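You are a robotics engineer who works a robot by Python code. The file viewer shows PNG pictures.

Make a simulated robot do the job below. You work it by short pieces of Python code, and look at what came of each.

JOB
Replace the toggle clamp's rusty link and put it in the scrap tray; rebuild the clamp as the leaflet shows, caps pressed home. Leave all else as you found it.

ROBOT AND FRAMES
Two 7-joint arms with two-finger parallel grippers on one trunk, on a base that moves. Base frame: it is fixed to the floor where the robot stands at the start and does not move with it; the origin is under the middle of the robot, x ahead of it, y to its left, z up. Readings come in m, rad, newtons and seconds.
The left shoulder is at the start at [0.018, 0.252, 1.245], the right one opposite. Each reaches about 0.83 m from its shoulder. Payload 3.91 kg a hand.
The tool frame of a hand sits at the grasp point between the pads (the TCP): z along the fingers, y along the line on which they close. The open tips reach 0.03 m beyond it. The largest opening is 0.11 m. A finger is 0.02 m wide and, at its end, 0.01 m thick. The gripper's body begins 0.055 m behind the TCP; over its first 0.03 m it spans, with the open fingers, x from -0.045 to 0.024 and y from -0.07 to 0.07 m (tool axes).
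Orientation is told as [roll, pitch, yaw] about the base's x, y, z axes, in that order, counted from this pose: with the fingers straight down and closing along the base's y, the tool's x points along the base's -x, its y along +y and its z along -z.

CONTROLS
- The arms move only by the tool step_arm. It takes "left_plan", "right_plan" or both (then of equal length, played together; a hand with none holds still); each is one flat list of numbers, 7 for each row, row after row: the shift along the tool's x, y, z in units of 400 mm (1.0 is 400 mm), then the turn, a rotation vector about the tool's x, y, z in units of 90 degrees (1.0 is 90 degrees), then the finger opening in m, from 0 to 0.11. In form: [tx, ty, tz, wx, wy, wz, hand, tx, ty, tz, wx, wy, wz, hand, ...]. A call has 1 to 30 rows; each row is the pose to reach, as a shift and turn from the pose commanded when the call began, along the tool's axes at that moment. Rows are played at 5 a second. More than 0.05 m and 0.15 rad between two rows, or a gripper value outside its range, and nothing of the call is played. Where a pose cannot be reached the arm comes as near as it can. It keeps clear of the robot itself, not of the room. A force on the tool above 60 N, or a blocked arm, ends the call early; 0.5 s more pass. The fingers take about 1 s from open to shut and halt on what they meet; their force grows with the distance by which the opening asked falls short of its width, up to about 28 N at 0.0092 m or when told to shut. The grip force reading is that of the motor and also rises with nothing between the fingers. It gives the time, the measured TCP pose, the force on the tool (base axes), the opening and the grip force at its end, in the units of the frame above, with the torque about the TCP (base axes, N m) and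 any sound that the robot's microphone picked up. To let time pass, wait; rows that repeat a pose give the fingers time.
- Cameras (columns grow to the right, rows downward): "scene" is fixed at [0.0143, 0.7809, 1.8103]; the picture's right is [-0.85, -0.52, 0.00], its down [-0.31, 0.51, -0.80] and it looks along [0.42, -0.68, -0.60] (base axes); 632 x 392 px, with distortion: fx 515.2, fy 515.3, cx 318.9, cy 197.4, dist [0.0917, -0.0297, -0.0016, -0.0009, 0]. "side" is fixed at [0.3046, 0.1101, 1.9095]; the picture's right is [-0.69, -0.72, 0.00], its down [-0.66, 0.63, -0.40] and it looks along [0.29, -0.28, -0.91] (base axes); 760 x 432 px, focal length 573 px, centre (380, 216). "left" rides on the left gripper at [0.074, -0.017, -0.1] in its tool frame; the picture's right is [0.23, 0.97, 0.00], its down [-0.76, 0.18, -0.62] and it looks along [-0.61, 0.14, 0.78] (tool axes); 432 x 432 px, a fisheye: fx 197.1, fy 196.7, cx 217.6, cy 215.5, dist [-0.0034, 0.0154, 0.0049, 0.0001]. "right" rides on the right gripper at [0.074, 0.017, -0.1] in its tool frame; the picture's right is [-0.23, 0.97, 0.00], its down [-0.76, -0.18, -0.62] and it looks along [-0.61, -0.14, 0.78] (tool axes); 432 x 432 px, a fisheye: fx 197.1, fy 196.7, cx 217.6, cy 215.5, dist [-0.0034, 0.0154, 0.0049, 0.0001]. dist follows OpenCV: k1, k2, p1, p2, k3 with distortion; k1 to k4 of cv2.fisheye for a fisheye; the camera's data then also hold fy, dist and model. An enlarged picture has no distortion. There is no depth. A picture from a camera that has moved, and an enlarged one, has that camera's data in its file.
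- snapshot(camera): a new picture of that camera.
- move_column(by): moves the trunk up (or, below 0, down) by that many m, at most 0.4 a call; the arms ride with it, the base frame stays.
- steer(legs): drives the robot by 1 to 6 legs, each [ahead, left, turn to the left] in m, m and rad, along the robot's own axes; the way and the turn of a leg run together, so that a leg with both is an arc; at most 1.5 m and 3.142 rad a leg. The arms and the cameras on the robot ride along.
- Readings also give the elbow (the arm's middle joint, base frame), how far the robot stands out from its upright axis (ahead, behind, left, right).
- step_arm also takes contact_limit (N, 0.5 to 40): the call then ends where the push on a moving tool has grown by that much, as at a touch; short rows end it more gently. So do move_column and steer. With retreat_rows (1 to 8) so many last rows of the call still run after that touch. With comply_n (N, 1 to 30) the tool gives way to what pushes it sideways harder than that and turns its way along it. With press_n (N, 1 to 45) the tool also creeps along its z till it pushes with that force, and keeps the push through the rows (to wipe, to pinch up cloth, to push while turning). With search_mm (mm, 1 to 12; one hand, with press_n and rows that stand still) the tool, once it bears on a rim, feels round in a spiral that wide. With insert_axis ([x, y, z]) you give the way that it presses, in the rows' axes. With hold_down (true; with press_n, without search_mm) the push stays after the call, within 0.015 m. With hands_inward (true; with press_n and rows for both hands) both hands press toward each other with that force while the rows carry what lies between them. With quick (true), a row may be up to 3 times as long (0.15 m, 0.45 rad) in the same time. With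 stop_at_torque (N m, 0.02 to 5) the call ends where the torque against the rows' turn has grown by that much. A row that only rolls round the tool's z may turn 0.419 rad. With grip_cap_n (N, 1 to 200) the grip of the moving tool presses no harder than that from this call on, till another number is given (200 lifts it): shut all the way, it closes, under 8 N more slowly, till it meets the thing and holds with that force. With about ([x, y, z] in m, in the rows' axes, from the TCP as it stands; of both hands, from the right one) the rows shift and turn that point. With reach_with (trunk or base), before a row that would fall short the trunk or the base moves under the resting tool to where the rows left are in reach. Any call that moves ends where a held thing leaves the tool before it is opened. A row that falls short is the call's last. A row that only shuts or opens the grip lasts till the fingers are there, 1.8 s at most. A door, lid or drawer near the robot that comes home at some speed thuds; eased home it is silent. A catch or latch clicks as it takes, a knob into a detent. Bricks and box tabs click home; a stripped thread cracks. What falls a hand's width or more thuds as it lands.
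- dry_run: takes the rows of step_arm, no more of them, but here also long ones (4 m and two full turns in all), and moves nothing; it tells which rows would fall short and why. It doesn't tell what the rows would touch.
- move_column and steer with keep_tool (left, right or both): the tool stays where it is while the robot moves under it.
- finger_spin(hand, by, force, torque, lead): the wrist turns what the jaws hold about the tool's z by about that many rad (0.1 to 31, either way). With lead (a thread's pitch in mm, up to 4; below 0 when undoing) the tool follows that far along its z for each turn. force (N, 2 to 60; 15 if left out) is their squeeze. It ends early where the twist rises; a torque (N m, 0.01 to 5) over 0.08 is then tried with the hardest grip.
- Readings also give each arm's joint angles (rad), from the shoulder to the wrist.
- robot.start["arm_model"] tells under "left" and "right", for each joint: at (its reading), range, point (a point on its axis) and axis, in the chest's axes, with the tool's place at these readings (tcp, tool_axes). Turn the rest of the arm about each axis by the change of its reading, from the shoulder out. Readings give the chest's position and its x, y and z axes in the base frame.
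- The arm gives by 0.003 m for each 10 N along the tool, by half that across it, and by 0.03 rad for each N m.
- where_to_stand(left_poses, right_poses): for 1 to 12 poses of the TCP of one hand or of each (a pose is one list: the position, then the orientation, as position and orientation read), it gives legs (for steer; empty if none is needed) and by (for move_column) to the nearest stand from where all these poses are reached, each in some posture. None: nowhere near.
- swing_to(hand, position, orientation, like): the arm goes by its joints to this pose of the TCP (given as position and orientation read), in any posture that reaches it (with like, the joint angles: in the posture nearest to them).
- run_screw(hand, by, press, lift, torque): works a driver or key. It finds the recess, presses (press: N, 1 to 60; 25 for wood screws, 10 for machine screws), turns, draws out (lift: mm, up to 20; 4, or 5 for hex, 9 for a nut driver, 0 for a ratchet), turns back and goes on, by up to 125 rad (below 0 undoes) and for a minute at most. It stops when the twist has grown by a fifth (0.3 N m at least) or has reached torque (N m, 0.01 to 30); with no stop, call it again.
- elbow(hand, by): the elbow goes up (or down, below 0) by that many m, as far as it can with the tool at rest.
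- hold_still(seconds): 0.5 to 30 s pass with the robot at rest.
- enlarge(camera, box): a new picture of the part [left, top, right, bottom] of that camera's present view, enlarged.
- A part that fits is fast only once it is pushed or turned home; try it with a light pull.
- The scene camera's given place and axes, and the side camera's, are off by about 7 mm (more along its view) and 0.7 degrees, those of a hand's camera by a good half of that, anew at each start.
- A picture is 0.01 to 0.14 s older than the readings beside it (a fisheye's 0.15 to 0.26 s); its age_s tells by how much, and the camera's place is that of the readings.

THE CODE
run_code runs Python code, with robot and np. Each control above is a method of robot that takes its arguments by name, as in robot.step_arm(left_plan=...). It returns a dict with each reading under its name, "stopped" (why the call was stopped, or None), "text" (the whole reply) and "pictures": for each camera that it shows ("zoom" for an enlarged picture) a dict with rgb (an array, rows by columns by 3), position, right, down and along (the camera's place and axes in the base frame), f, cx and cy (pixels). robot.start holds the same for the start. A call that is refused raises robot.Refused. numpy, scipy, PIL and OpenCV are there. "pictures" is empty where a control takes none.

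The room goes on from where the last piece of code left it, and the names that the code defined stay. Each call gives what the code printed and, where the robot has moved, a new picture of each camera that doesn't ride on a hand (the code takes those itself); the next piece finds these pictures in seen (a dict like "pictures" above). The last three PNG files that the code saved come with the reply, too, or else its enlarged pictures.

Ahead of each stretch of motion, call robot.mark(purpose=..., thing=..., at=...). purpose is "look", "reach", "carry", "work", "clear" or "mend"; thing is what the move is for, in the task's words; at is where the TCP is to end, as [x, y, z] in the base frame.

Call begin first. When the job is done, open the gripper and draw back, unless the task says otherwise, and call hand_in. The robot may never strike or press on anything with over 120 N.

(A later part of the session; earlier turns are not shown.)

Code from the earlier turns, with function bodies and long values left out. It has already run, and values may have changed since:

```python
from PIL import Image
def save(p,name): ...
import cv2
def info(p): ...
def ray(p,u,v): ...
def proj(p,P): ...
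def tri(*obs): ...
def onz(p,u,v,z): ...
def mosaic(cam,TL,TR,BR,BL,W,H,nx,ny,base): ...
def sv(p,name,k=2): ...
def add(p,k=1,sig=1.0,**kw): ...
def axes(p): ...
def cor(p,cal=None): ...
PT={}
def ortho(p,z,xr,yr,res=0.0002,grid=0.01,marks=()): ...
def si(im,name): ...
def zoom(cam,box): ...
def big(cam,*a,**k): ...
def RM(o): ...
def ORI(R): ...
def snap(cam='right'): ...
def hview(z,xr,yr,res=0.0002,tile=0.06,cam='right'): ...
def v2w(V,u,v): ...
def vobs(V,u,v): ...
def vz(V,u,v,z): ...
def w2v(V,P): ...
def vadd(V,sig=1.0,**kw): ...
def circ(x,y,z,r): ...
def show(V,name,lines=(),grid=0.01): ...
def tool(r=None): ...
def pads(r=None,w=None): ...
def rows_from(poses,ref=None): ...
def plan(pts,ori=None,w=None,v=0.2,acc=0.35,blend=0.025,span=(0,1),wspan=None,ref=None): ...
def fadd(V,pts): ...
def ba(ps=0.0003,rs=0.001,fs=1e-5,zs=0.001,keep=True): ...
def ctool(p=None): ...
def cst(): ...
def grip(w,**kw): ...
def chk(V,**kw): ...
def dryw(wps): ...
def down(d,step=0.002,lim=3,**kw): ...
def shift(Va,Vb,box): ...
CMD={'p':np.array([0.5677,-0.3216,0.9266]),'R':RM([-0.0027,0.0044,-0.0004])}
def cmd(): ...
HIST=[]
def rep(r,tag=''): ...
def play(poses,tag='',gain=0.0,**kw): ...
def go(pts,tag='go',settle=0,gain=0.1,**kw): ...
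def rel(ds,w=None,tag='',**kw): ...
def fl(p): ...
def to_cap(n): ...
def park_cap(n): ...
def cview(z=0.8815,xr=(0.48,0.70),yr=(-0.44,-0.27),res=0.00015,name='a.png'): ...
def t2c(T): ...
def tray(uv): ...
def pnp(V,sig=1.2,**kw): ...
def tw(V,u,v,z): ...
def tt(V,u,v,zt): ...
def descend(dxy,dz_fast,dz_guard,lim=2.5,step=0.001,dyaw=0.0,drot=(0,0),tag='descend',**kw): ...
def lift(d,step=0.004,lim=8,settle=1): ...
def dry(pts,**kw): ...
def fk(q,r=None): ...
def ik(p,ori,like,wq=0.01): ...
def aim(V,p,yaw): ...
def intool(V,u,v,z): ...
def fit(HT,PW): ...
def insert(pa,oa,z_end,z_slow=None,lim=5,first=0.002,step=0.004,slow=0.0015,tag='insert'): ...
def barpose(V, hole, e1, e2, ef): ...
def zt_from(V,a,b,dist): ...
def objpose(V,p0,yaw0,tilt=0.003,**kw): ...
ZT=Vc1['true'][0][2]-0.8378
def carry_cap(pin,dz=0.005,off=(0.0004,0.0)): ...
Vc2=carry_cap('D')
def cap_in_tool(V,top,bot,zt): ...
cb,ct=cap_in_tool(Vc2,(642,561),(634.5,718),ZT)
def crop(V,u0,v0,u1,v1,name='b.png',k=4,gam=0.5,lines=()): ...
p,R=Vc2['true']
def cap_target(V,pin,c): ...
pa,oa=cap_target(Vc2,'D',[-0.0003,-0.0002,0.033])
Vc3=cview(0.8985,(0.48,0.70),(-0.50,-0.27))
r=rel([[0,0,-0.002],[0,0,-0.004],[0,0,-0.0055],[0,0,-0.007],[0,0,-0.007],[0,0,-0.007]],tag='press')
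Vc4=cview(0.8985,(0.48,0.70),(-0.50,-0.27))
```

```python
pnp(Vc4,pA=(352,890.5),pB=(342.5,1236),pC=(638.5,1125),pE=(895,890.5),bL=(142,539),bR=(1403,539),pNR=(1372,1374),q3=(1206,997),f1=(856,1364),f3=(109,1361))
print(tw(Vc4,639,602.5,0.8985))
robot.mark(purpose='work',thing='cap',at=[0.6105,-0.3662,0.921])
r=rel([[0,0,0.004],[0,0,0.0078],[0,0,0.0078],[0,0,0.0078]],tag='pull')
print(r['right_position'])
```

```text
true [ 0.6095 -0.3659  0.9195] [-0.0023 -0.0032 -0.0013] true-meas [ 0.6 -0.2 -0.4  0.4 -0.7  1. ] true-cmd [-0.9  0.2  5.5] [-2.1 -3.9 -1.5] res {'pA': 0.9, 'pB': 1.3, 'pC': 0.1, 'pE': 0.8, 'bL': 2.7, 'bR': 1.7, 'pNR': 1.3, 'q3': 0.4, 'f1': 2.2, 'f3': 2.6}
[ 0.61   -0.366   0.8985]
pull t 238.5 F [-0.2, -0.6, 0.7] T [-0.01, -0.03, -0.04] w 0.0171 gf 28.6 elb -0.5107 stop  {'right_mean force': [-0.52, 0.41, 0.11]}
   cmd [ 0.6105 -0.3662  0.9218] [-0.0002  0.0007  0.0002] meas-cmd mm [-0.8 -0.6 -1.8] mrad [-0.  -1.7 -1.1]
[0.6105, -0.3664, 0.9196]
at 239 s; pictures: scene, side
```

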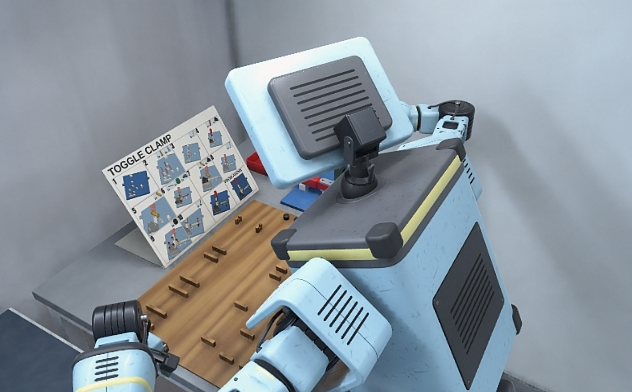

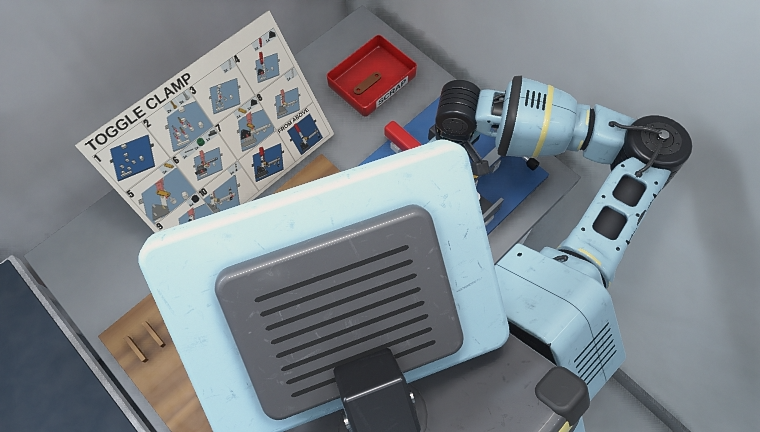

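```python
r=rel([[-0.0005,0,0.002],[-0.0005,0,0.002],[-0.0005,0,0.002]],tag='pull')
print(r['right_position'])
```

```text
pull t 239.2 F [0.0, 0.4, -6.3] T [0.03, -0.03, -0.01] w 0.0171 gf 28.0 elb -0.5107 stop  {'right_mean force': [0.25, 0.62, -5.23]}
   cmd [ 0.61   -0.3662  0.9238] [-0.0002  0.0007  0.0002] meas-cmd mm [-0.3 -0.7 -3.7] mrad [ 1.  -0.9 -0.8]
[0.6105, -0.3665, 0.9197]
at 239 s; pictures: scene, side
```

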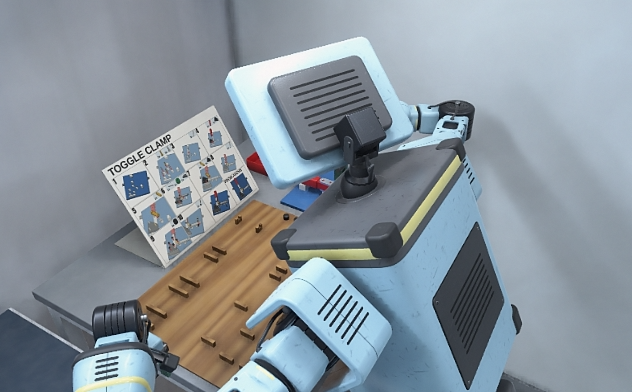

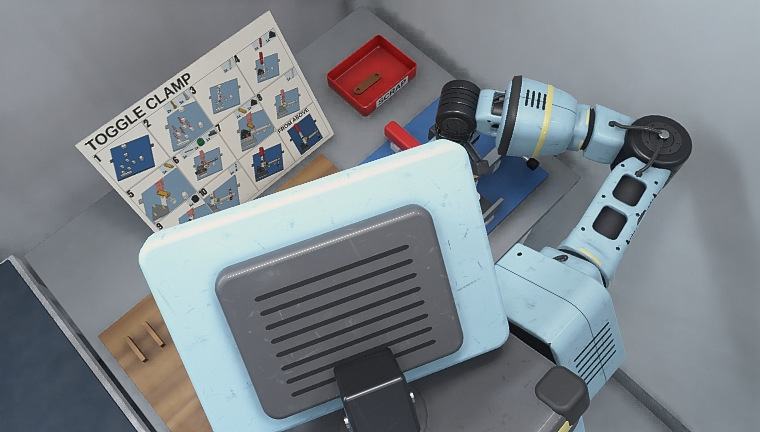

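```python
def next_cap(s,z=0.859):
    p,_=cmd()
    robot.mark(purpose='clear',thing='cap',at=[float(p[0]),float(p[1]),0.95])
    grip(0.030)
    P=PT['s'+s];tg=[P[0]+0.0004,P[1],z]
    pts=[[p[0],p[1],0.96],[tg[0],tg[1],0.95],tg]
    if dry(pts,ori=[0,0,0],blend=0.03):
        robot.mark(purpose='reach',thing='cap',at=fl(tg))
        go(pts,ori=[0,0,0],blend=0.03,settle=0,gain=0)
        return True
if next_cap('E'): Vc5=cview(0.8378,(0.57,0.77),(-0.29,-0.15))
```

```text
grip t 240.2 F [0.3, 1.0, -0.3] T [-0.01, 0.02, -0.02] w 0.0298 gf 0.0 elb -0.5107 stop  {'right_mean force': [0.01, 0.01, -0.18]}
   cmd [ 0.61   -0.3662  0.9238] [-0.0002  0.0007  0.0002] meas-cmd mm [-0.2 -0.8 -3.5] mrad [ 0.9 -1.9 -1.3]
11 every row is in reach
go t 242.8 F [0.5, 0.9, 0.1] T [-0.02, 0.01, -0.01] w 0.0298 gf 0.0 elb -0.4254 stop  {}
   cmd [ 0.7076 -0.2093  0.859 ] [0. 0. 0.] meas-cmd mm [ 0.1  0.2 -2.1] mrad [ 0.  -1.3 -1. ]
at 243 s; pictures: scene, side, a.png
```

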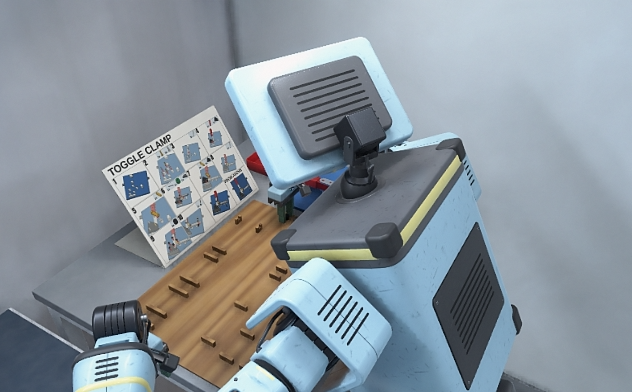

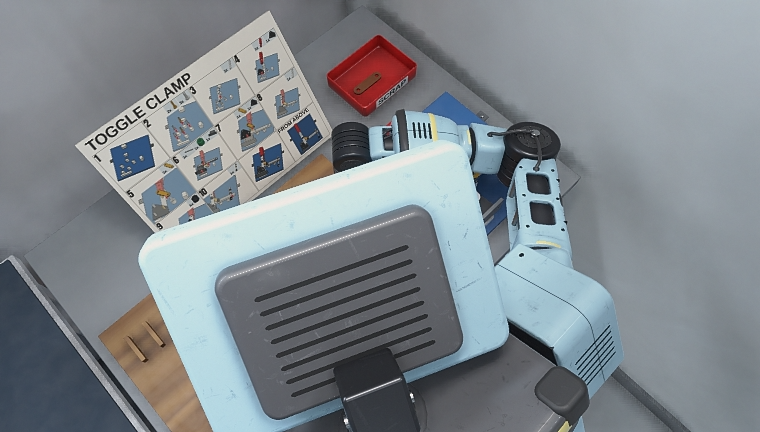

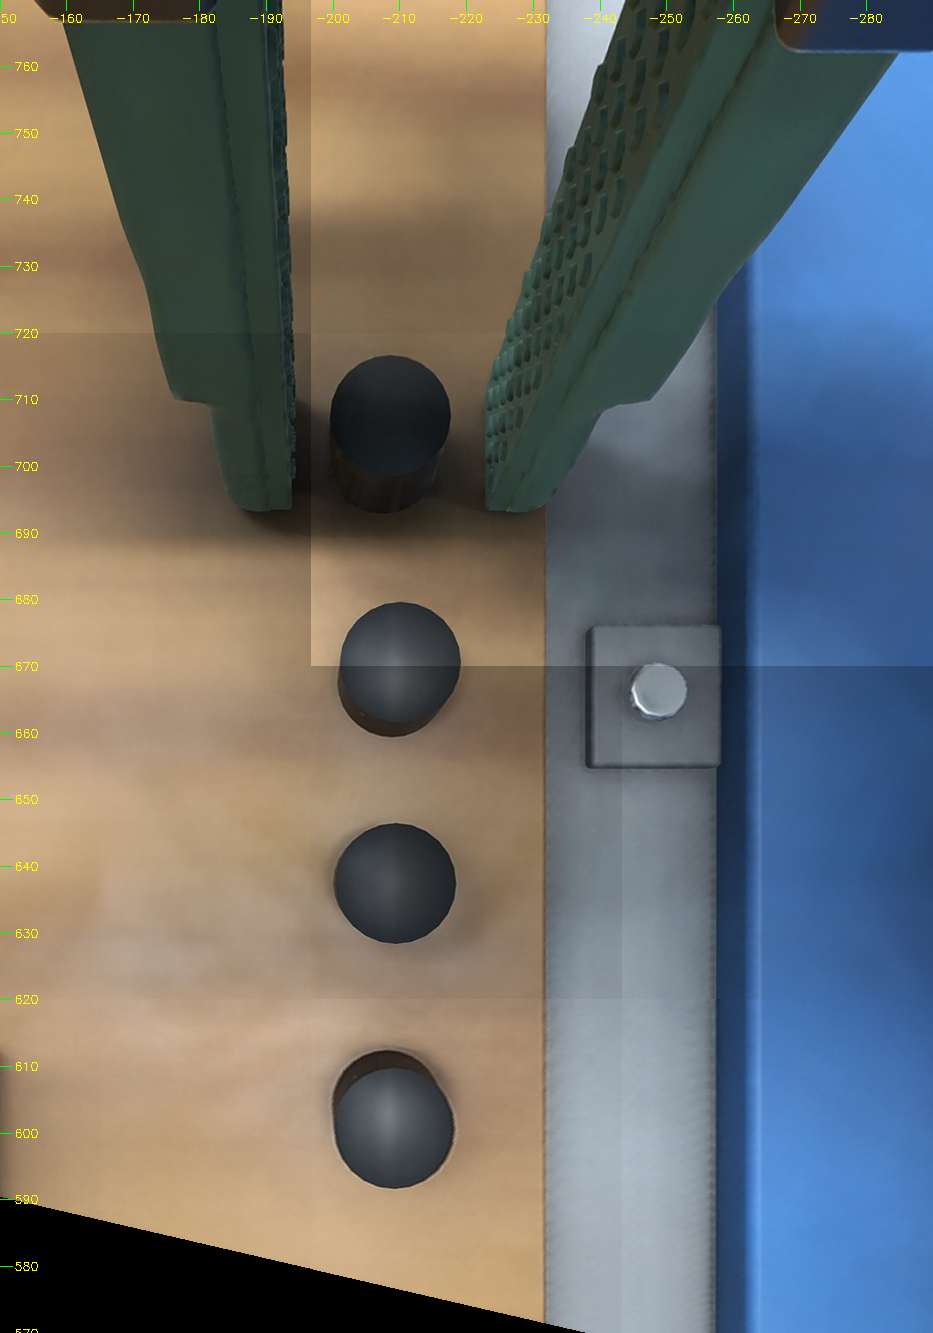

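```python
CMD['p']=CMD['p']+[0,0,-0.0018]
grip(0.0)
Vc6=cview(0.8378,(0.57,0.77),(-0.29,-0.15))
```

```text
grip t 243.6 F [0.1, 0.0, -0.9] T [0.01, 0.01, 0.01] w 0.0169 gf 27.6 elb -0.4254 stop  {'right_mean force': [0.14, -0.26, -0.04]}
   cmd [ 0.7076 -0.2093  0.8572] [0. 0. 0.] meas-cmd mm [ 0.1 -0.  -0.3] mrad [ 0.  -1.5 -1. ]
at 244 s; pictures: scene, side, a.png
```

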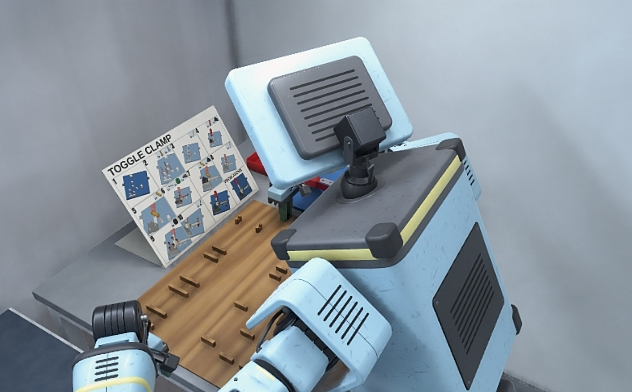

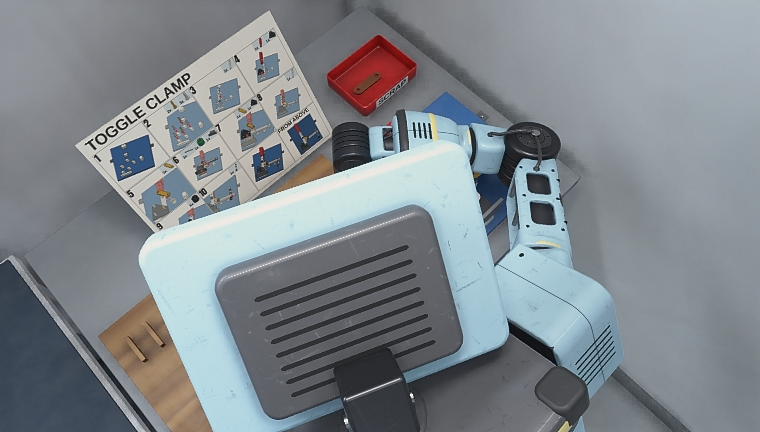

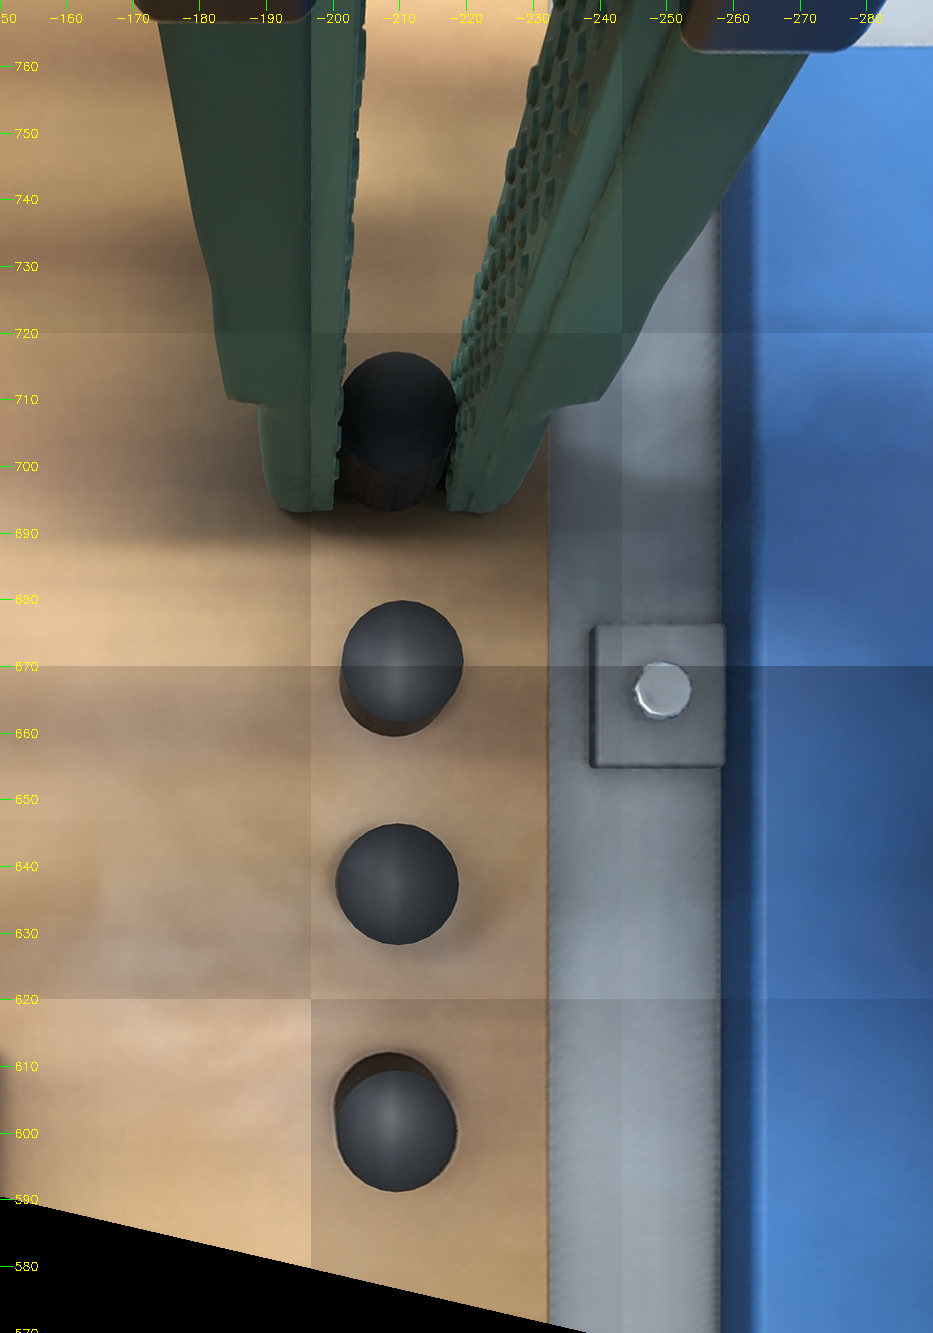

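```python
pnp(Vc6,sC=(403,661),sA=(398,884),sB=(397.5,1131),bL=(663.5,689.5))
ZT=Vc6['true'][0][2]-0.8378;print(tt(Vc6,397.5,412,ZT))
Vc7=carry_cap('E',off=(0.0002,0.0002))
```

```text
true [ 0.7078 -0.2103  0.8565] [ 0.0006 -0.001  -0.0026] true-meas [-0.1 -0.8 -1.4  0.5  0.6 -1.5] true-cmd [ 0.2 -0.9 -0.7] [ 0.6 -1.  -2.6] res {'sC': 0.7, 'sA': 0.9, 'sB': 0.2, 'bL': 1.7}
[ 0.0005 -0.      0.0187]
13 every row is in reach
go t 246.7 F [-0.2, -0.7, 0.8] T [-0.02, -0.01, 0.02] w 0.0169 gf 28.2 elb -0.5105 stop  {'right_mean force': [0.21, -0.51, -0.66]}
   cmd [ 0.5691 -0.4078  0.9256] [0. 0. 0.] meas-cmd mm [-1.1  0.7 -0.1] mrad [-2.9  5.4 -0.7]
at 247 s; pictures: scene, side, a.png
```

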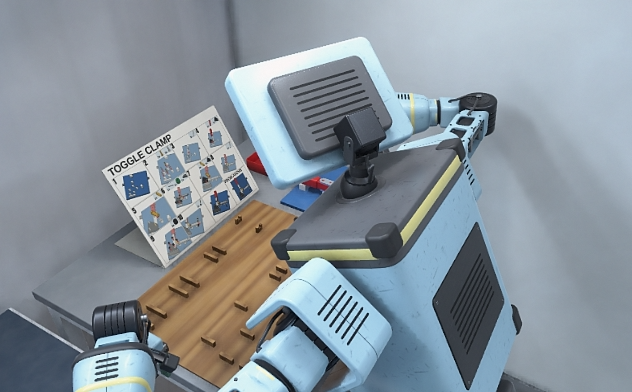

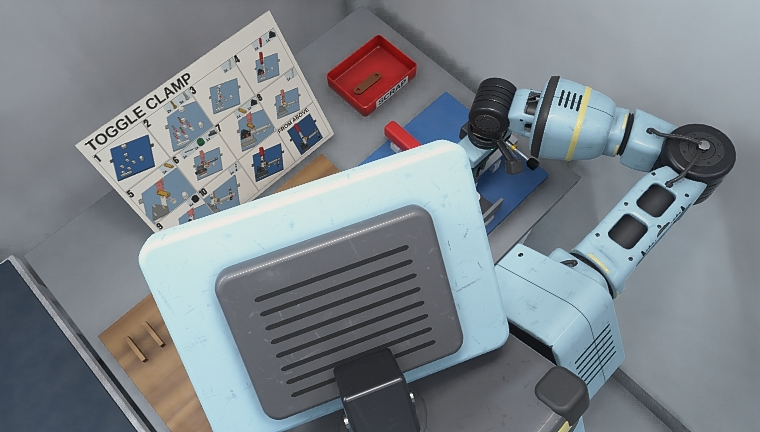

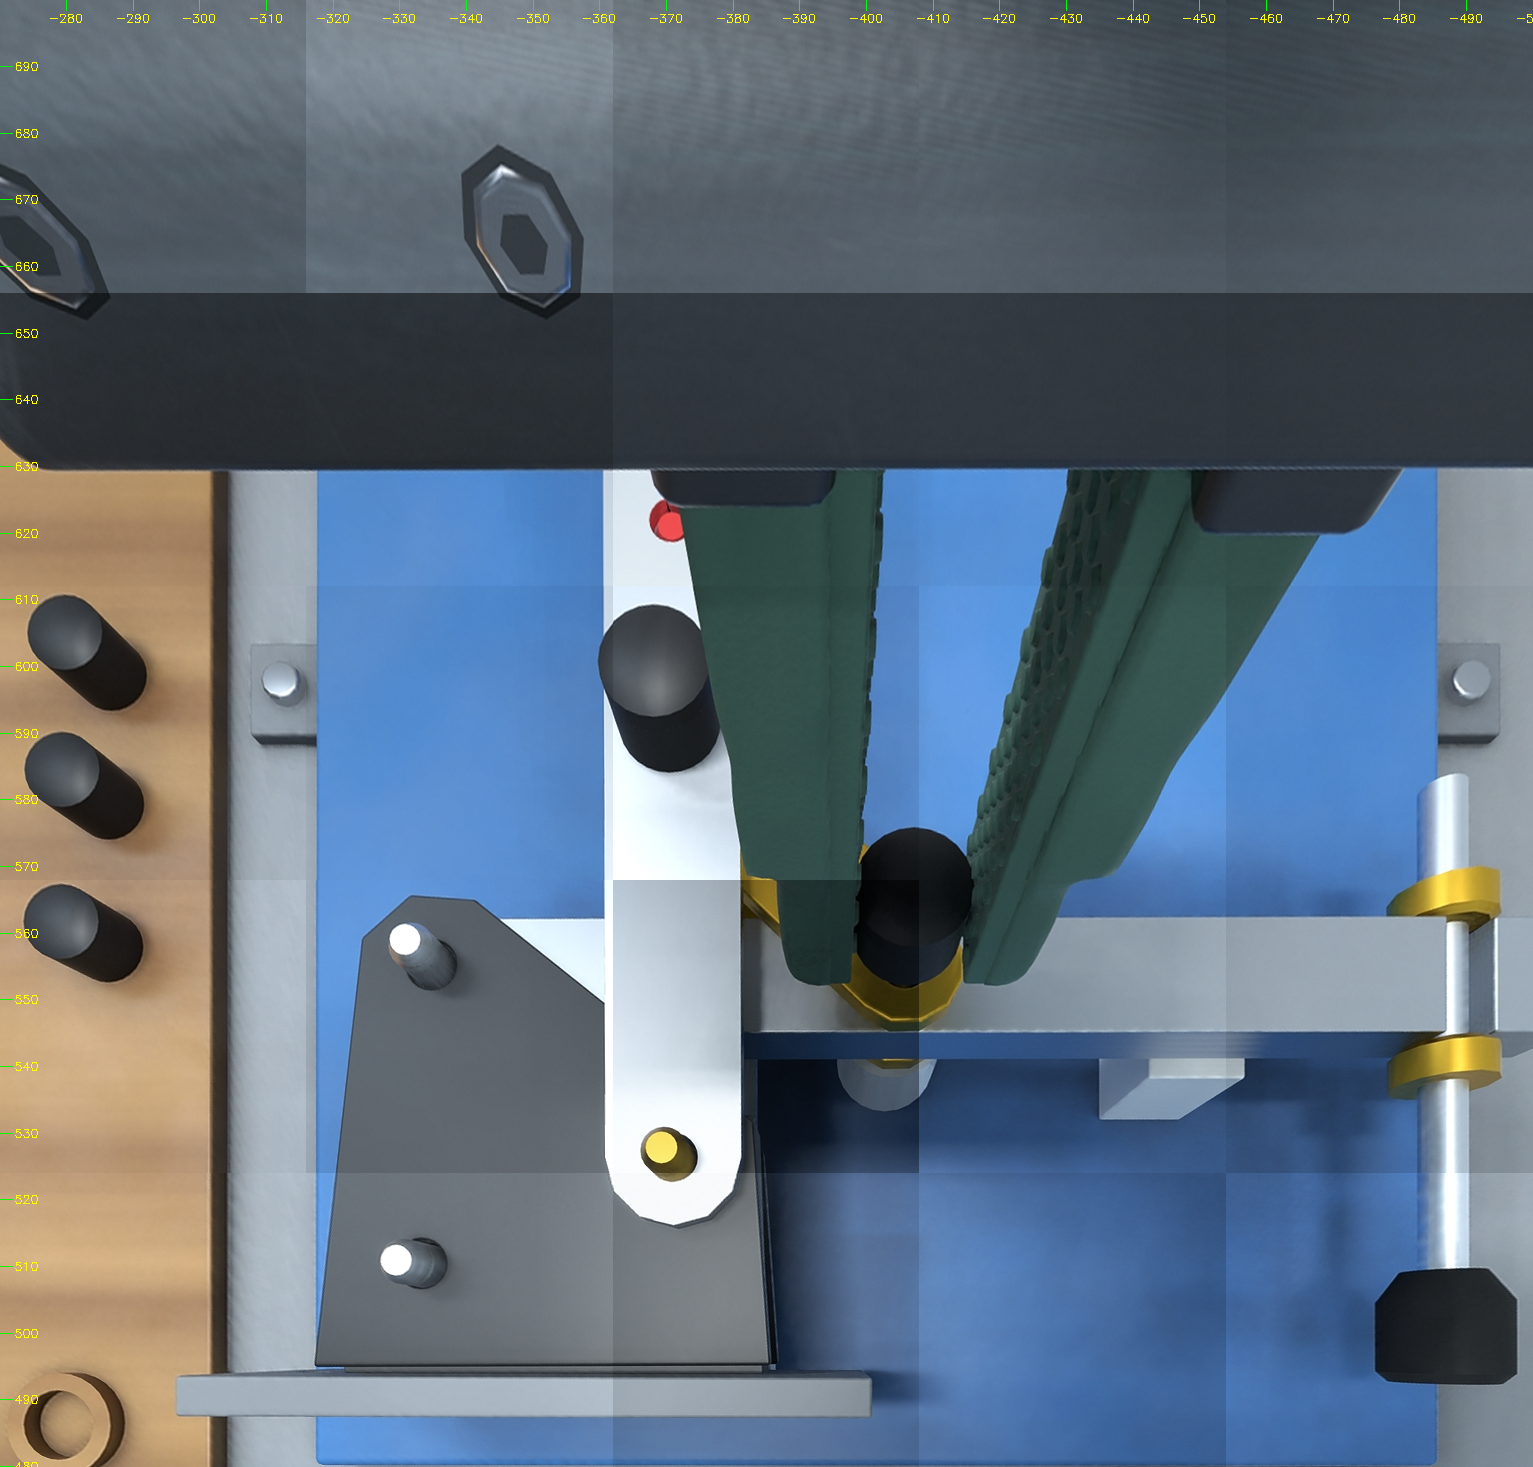

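```python
pnp(Vc7,pA=(405,939),pB=(396,1260),pC=(661.5,1147.5),bL=(280,679),bR=(1472,679),q3=(1244,1078),q4=(1149,1078),f1=(871.5,1377),f2=(871.5,1416),f3=(176.5,1376),f4=(176.5,1415),sC=(64.5,632),sA=(62,769),sB=(60.5,921))
cb,ct=cap_in_tool(Vc7,(914,827.5),(906,987.5),ZT);print(cb,ct)
p,R=Vc7['true'];print(p+R@cb,p+R@ct,PT['pE'],tw(Vc4,895,890.5,0.8899))
print('cap D',tw(Vc7,654,660.5,0.8987),tw(Vc7,654,605,0.8987),tw(Vc7,654,716,0.8987),tw(Vc7,669,772,0.8866))
print('link end',tw(Vc7,905,1021,0.8812))
```

```text
true [ 0.5684 -0.4069  0.9258] [-0.0057  0.0056 -0.0015] true-meas [ 0.6  0.2  0.4 -2.8  0.2 -0.9] true-cmd [-0.7  0.9  0.2] [-5.7  5.6 -1.5] res {'pA': 0.6, 'pB': 0.7, 'pC': 0.4, 'bL': 0.3, 'bR': 0.4, 'q3': 1.1, 'q4': 1.0, 'f1': 0.4, 'f2': 0.8, 'f3': 1.8, 'f4': 1.1, 'sC': 1.6, 'sA': 1.1, 'sB': 1.5}
far top [-0.0084  0.0001  0.0187] near bottom [0.0101 0.0001 0.0307]
[0.0011 0.0001 0.0307] [0.0006 0.0001 0.0187]
[ 0.5672 -0.407   0.8951] [ 0.5677 -0.407   0.9071] [ 0.5689 -0.408   0.8899] [ 0.569  -0.4081  0.8899]
cap D [ 0.6092 -0.366   0.8987] [ 0.6181 -0.3661  0.8987] [ 0.6002 -0.366   0.8987] [ 0.6002 -0.3659  0.8866]
link end [ 0.5585 -0.4082  0.8812]
at 247 s; pictures: none, as the robot has not moved
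```

```python
def fit_cap(V,pin,c,push=0.0075):
    pa,oa=cap_target(V,pin,c);print(pa,oa)
    robot.mark(purpose='carry',thing='cap',at=fl(pa))
    r=insert(pa,oa,pa[2]+0.0005,z_slow=pa[2]+0.014,lim=5,first=0.0015,slow=0.002)
    if cmd()[0][2]>pa[2]+0.0025: print('stopped high');return None
    robot.mark(purpose='work',thing='cap',at=fl(pa))
    d=cmd()[0][2]-pa[2]+push
    r=rel([[0,0,-d*k] for k in (0.3,0.6,0.85,1,1)],tag='press')
    return r,pa
def pull_check(r):
    f=r['right_mean force'][2] if 'right_mean force' in r else r['right_force'][2]
    d=f/2050+0.0017
    robot.mark(purpose='work',thing='cap',at=fl(cmd()[0]+[0,0,d]))
    return rel([[0,0,d*0.55],[0,0,d],[0,0,d],[0,0,d]],tag='pull')
res=fit_cap(Vc7,'E',[0.0008,0.0001,0.031],push=0.007)
if res and res[0].get('heard')=='snap': pull_check(res[0])
Vc8=cview(0.8935,(0.48,0.64),(-0.50,-0.27))
```

```text
[ 0.5704 -0.409   0.9122] [ 0.0057 -0.0056  0.0015]
insert t 248.5 F [0.4, 0.4, 1.4] T [0.02, 0.02, 0.0] w 0.0169 gf 27.6 elb -0.5118 stop  {}
   cmd [ 0.5704 -0.409   0.9127] [ 0.0057 -0.0056  0.0015] meas-cmd mm [-0.3  0.3  1.3] mrad [-5.3  1.5 -2.3]
press t 249.5 F [-1.4, -0.4, 16.0] T [-0.02, 0.13, -0.01] w 0.0169 gf 27.9 elb -0.5118 stop  {'heard': 'snap'}
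   cmd [ 0.5704 -0.409   0.9052] [ 0.0057 -0.0056  0.0015] meas-cmd mm [-1.1  0.4  7.5] mrad [-5.9 -1.3 -2.3]
pull t 250.4 F [-0.7, -0.1, -4.2] T [0.01, 0.01, -0.01] w 0.0169 gf 28.5 elb -0.5118 stop  {'right_mean force': [0.79, 0.06, -4.5]}
   cmd [ 0.5704 -0.409   0.9147] [ 0.0057 -0.0056  0.0015] meas-cmd mm [-1.   1.1 -1.8] mrad [-2.8  3.5 -2.4]
at 250 s; pictures: scene, side, a.png
```

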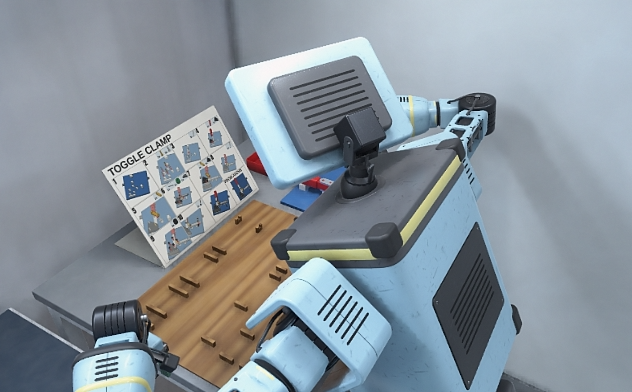

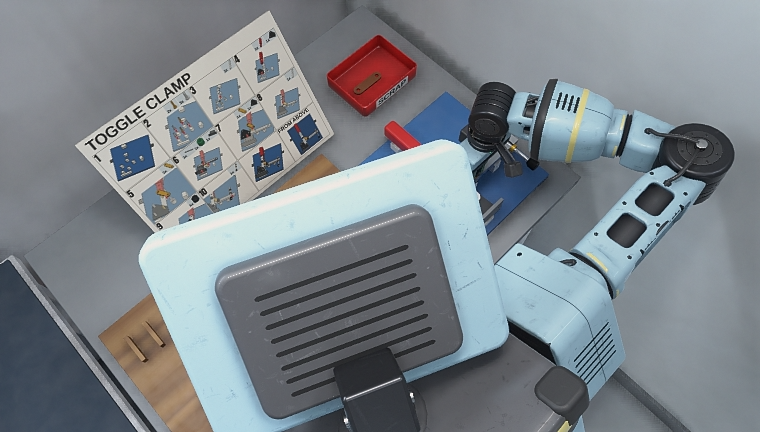

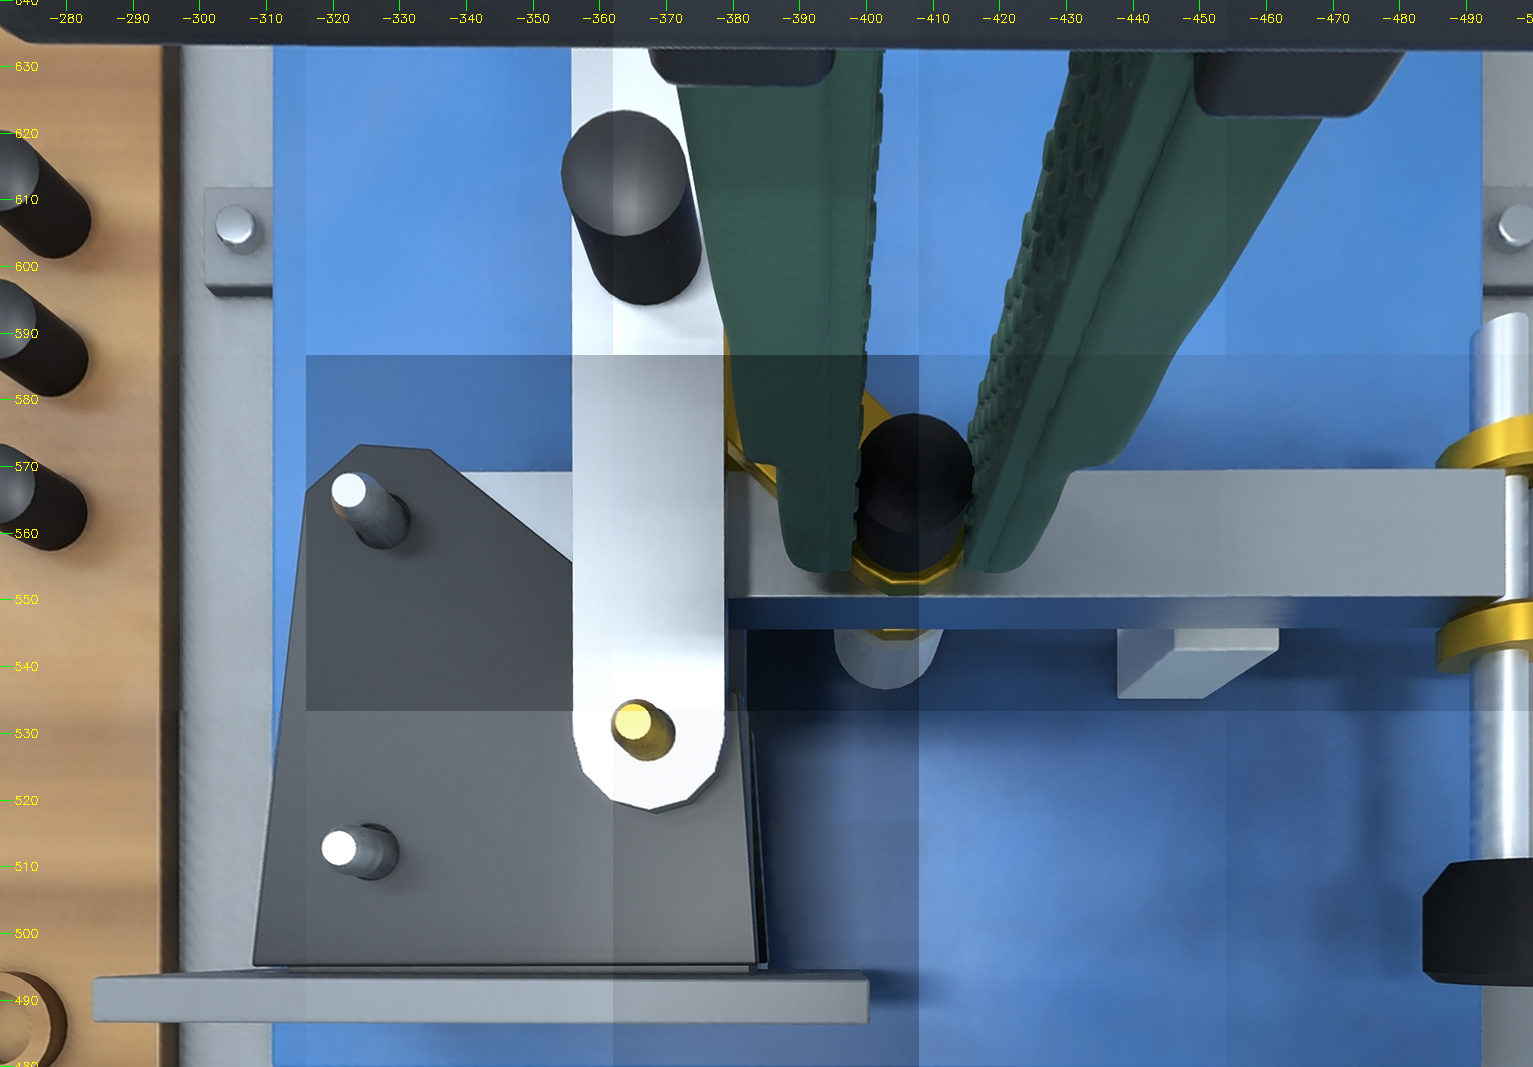

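```python
def next_cap(s,z=0.8595):
    p,_=cmd()
    robot.mark(purpose='clear',thing='cap',at=[float(p[0]),float(p[1]),0.95])
    grip(0.030)
    e=HIST[-1][1];CMD['p']=CMD['p']+[0.4*e[0],0.4*e[1],e[2]];p,_=cmd()
    P=PT['s'+s];tg=[P[0]+0.0002,P[1],z]
    pts=[[p[0],p[1],0.965],[tg[0],tg[1],0.95],tg]
    if dry(pts,ori=[0,0,0],blend=0.025):
        robot.mark(purpose='reach',thing='cap',at=fl(tg))
        go(pts,ori=[0,0,0],blend=0.025,settle=0,gain=0)
        return True
if next_cap('C'): Vc9=cview(0.8378,(0.53,0.73),(-0.29,-0.15))
```

```text
grip t 251.4 F [0.2, -0.3, 0.5] T [0.0, 0.0, 0.02] w 0.0302 gf 0.1 elb -0.5118 stop  {'right_mean force': [-0.15, 0.47, -0.32]}
   cmd [ 0.5704 -0.409   0.9147] [ 0.0057 -0.0056  0.0015] meas-cmd mm [-0.8  0.9 -1.7] mrad [-3.2  2.8 -2.9]
13 every row is in reach
go t 254.3 F [0.2, 0.1, -0.2] T [-0.01, -0.01, 0.02] w 0.0302 gf 0.1 elb -0.441 stop  {}
   cmd [ 0.6707 -0.211   0.8595] [ 0.  0. -0.] meas-cmd mm [ 0.6 -2.   3.4] mrad [-0.8  2.  -1. ]
at 254 s; pictures: scene, side, a.png
```

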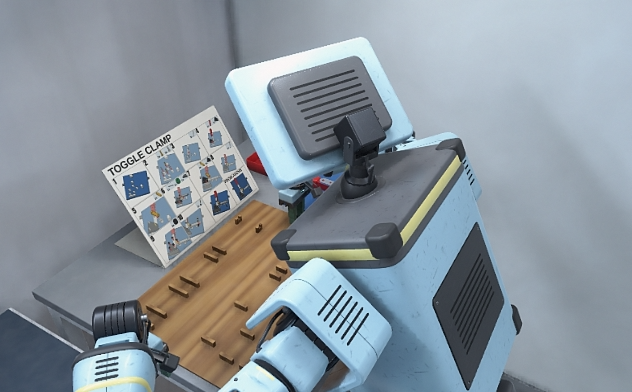

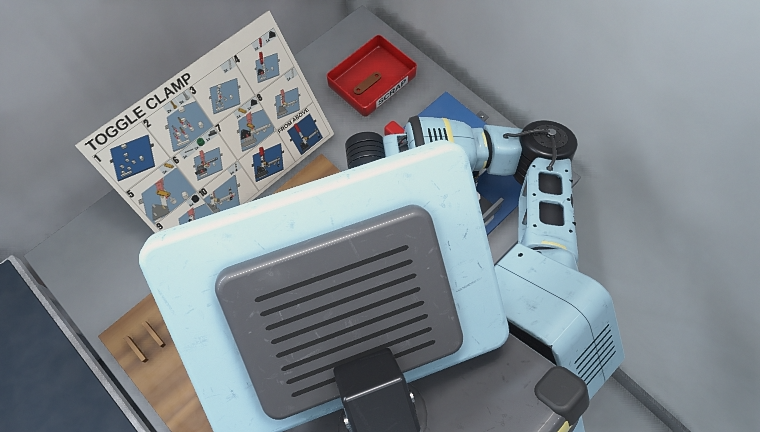

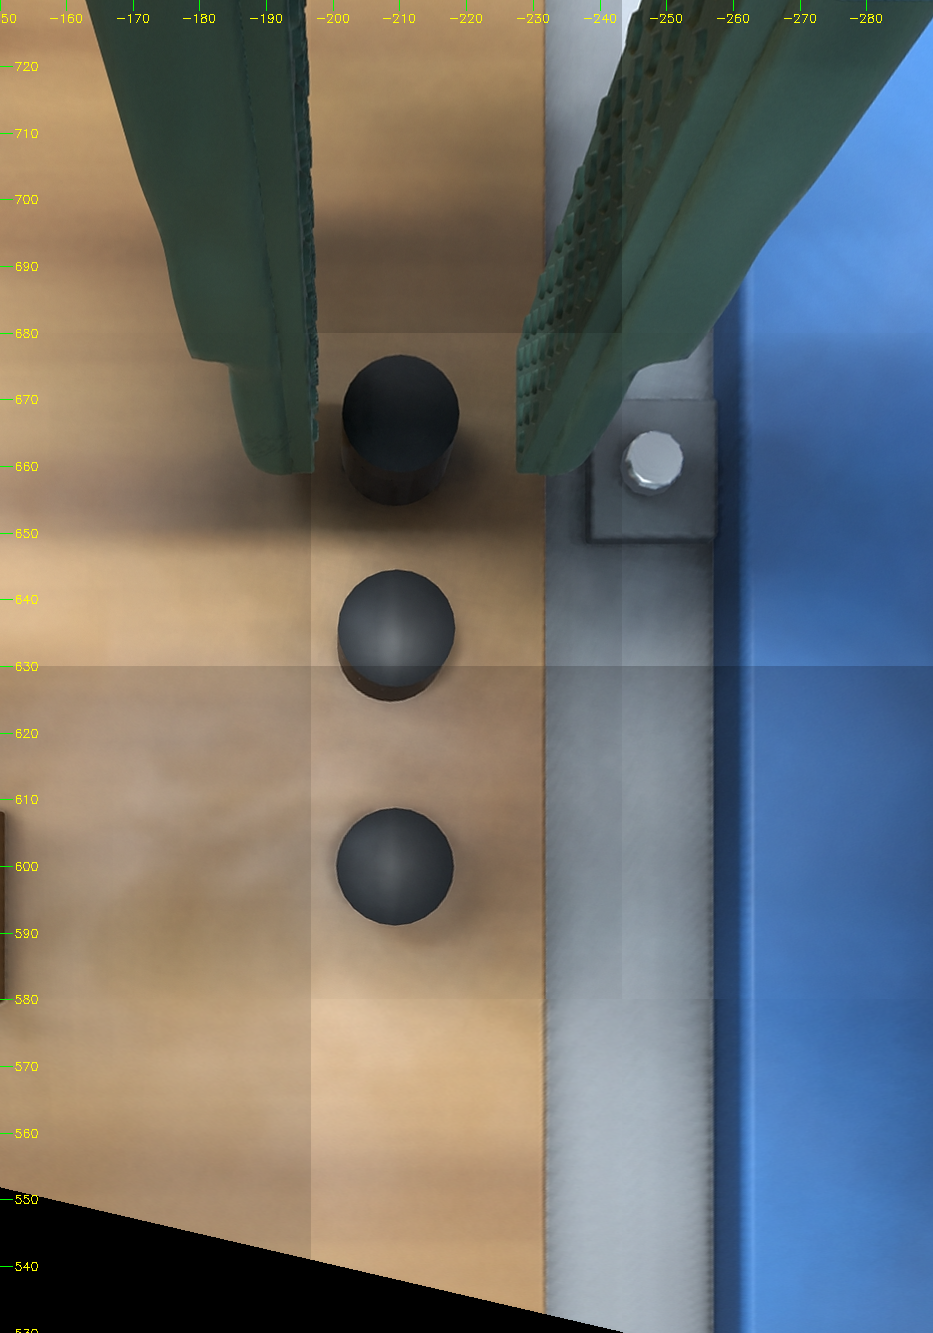

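```python
pnp(Vc9,sC=(401,413),sA=(397,628),sB=(395,866.5),bL=(655,459))
CMD['p']=CMD['p']+[0.0006,-0.0018,0.003]
robot.mark(purpose='reach',thing='cap',at=[0.6705,-0.211,0.859])
rel([[-0.0008,0.0018,-0.0035]]*3,w=[0.030,0.0,0.0],tag='grip')
Vc10=cview(0.8378,(0.53,0.73),(-0.29,-0.15))
```

```text
true [ 0.6719 -0.2134  0.8657] [-0.0008  0.0023 -0.0017] true-meas [ 0.7 -0.6  2.9 -0.   0.3 -0.8] true-cmd [ 1.3 -2.4  6.2] [-0.8  2.3 -1.7] res {'sC': 0.5, 'sA': 0.9, 'sB': 0.4, 'bL': 1.0}
grip t 255.2 F [0.1, -0.7, 2.1] T [-0.03, 0.0, 0.02] w 0.017 gf 28.1 elb -0.4407 stop  {'right_mean force': [-0.14, -1.09, 1.66]}
   cmd [ 0.6705 -0.211   0.859 ] [ 0.  0. -0.] meas-cmd mm [-0.2  0.8  0.4] mrad [-0.8 -0.2  0.1]
at 255 s; pictures: scene, side, a.png
```

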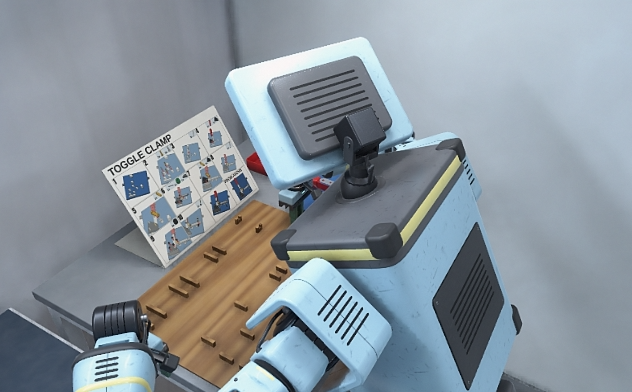

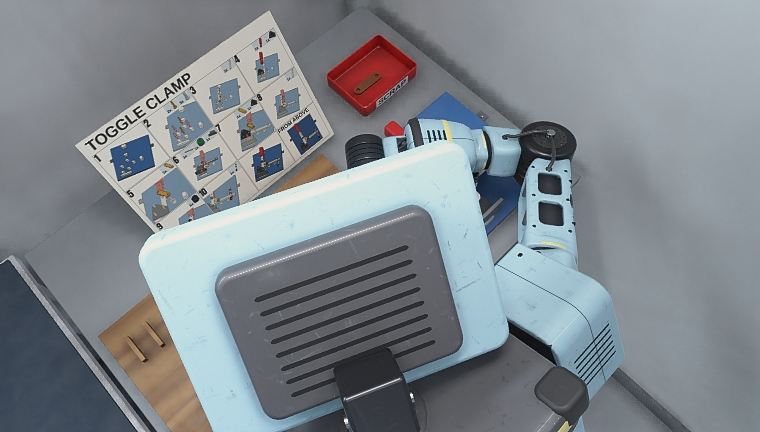

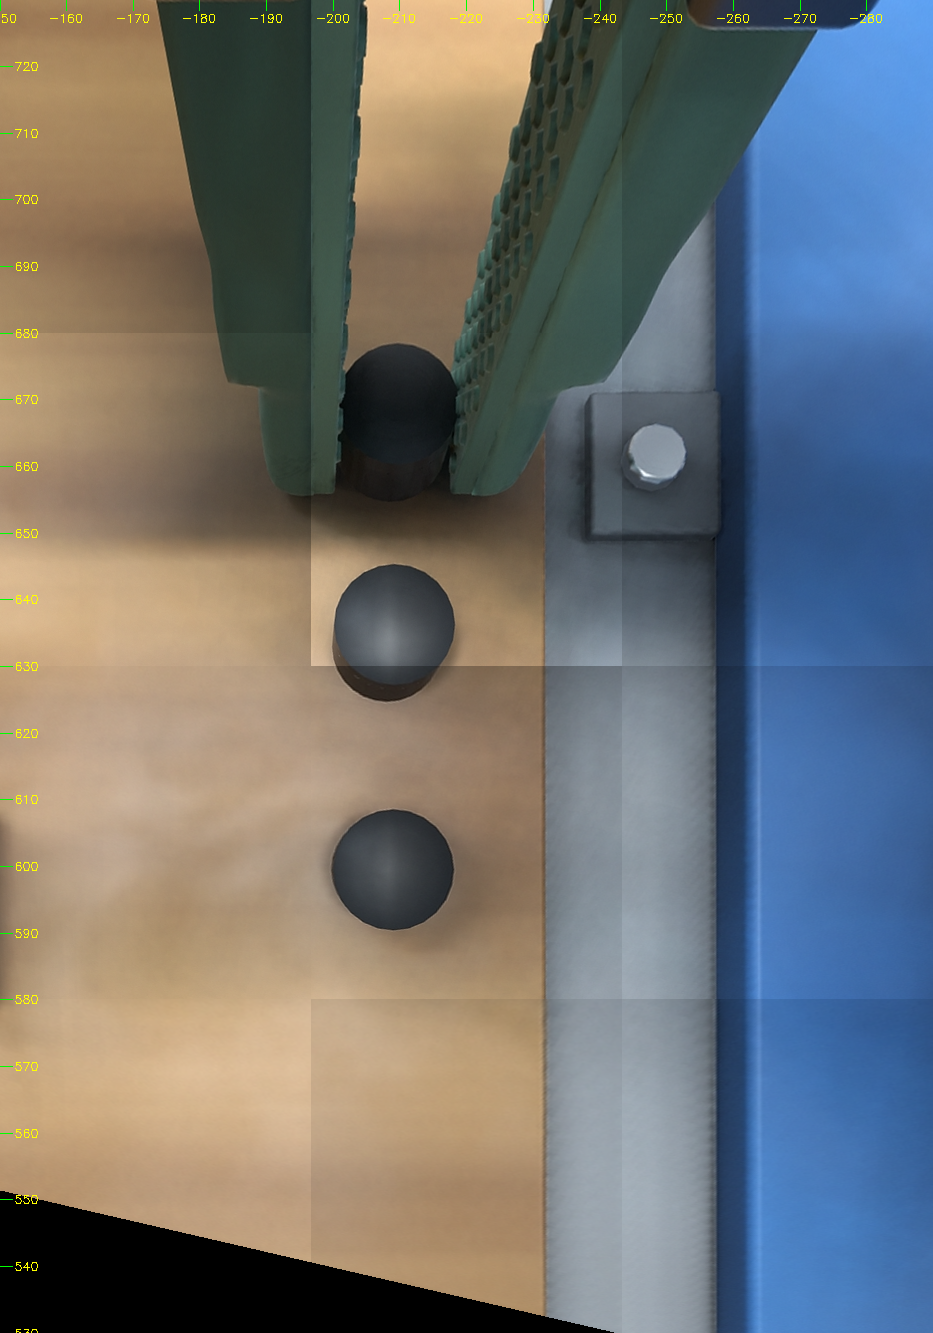

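```python
pnp(Vc10,sC=(398.5,403.5),sA=(395,624),sB=(393,869.5),bL=(657.5,452))
ZT=Vc10['true'][0][2]-0.8378;print(tt(Vc10,398.5,403.5,ZT))
def carry_cap(pin,dz=0.005,off=(0.0004,0.0),xr=(0.46,0.62),yr=(-0.49,-0.26)):
    p,_=cmd();P=PT['p'+pin];zh=P[2]+ZT+0.012+dz
    tg=[P[0]+off[0],P[1]+off[1],zh]
    pts=[[p[0],p[1],0.96],[tg[0],tg[1],0.96],tg]
    if dry(pts,ori=[0,0,0],blend=0.03):
        robot.mark(purpose='carry',thing='cap',at=fl([tg[0],tg[1],P[2]+0.0036+ZT]))
        go(pts,ori=[0,0,0],blend=0.03,settle=2,gain=0)
        return cview(zh-ZT,xr,yr)
Vc11=carry_cap('C',off=(0.0008,-0.0003))
```

```text
true [ 0.6707 -0.2109  0.8591] [-0.0004  0.0002 -0.0013] true-meas [ 1.1 -1.2 -0.4  0.4  0.4 -1.4] true-cmd [0.3 0.1 0.1] [-0.4  0.2 -1.3] res {'sC': 0.8, 'sA': 0.9, 'sB': 0.4, 'bL': 1.6}
[ 0.0004 -0.      0.0213]
12 every row is in reach
go t 258.1 F [-1.0, -0.2, 0.0] T [-0.01, -0.02, 0.0] w 0.017 gf 27.4 elb -0.5055 stop  {'right_mean force': [-0.19, 0.07, 0.14]}
   cmd [ 0.5325 -0.3667  0.9332] [ 0.  0. -0.] meas-cmd mm [-1.6  1.1 -1.1] mrad [-1.8  1.6 -3.4]
at 258 s; pictures: scene, side, a.png
```

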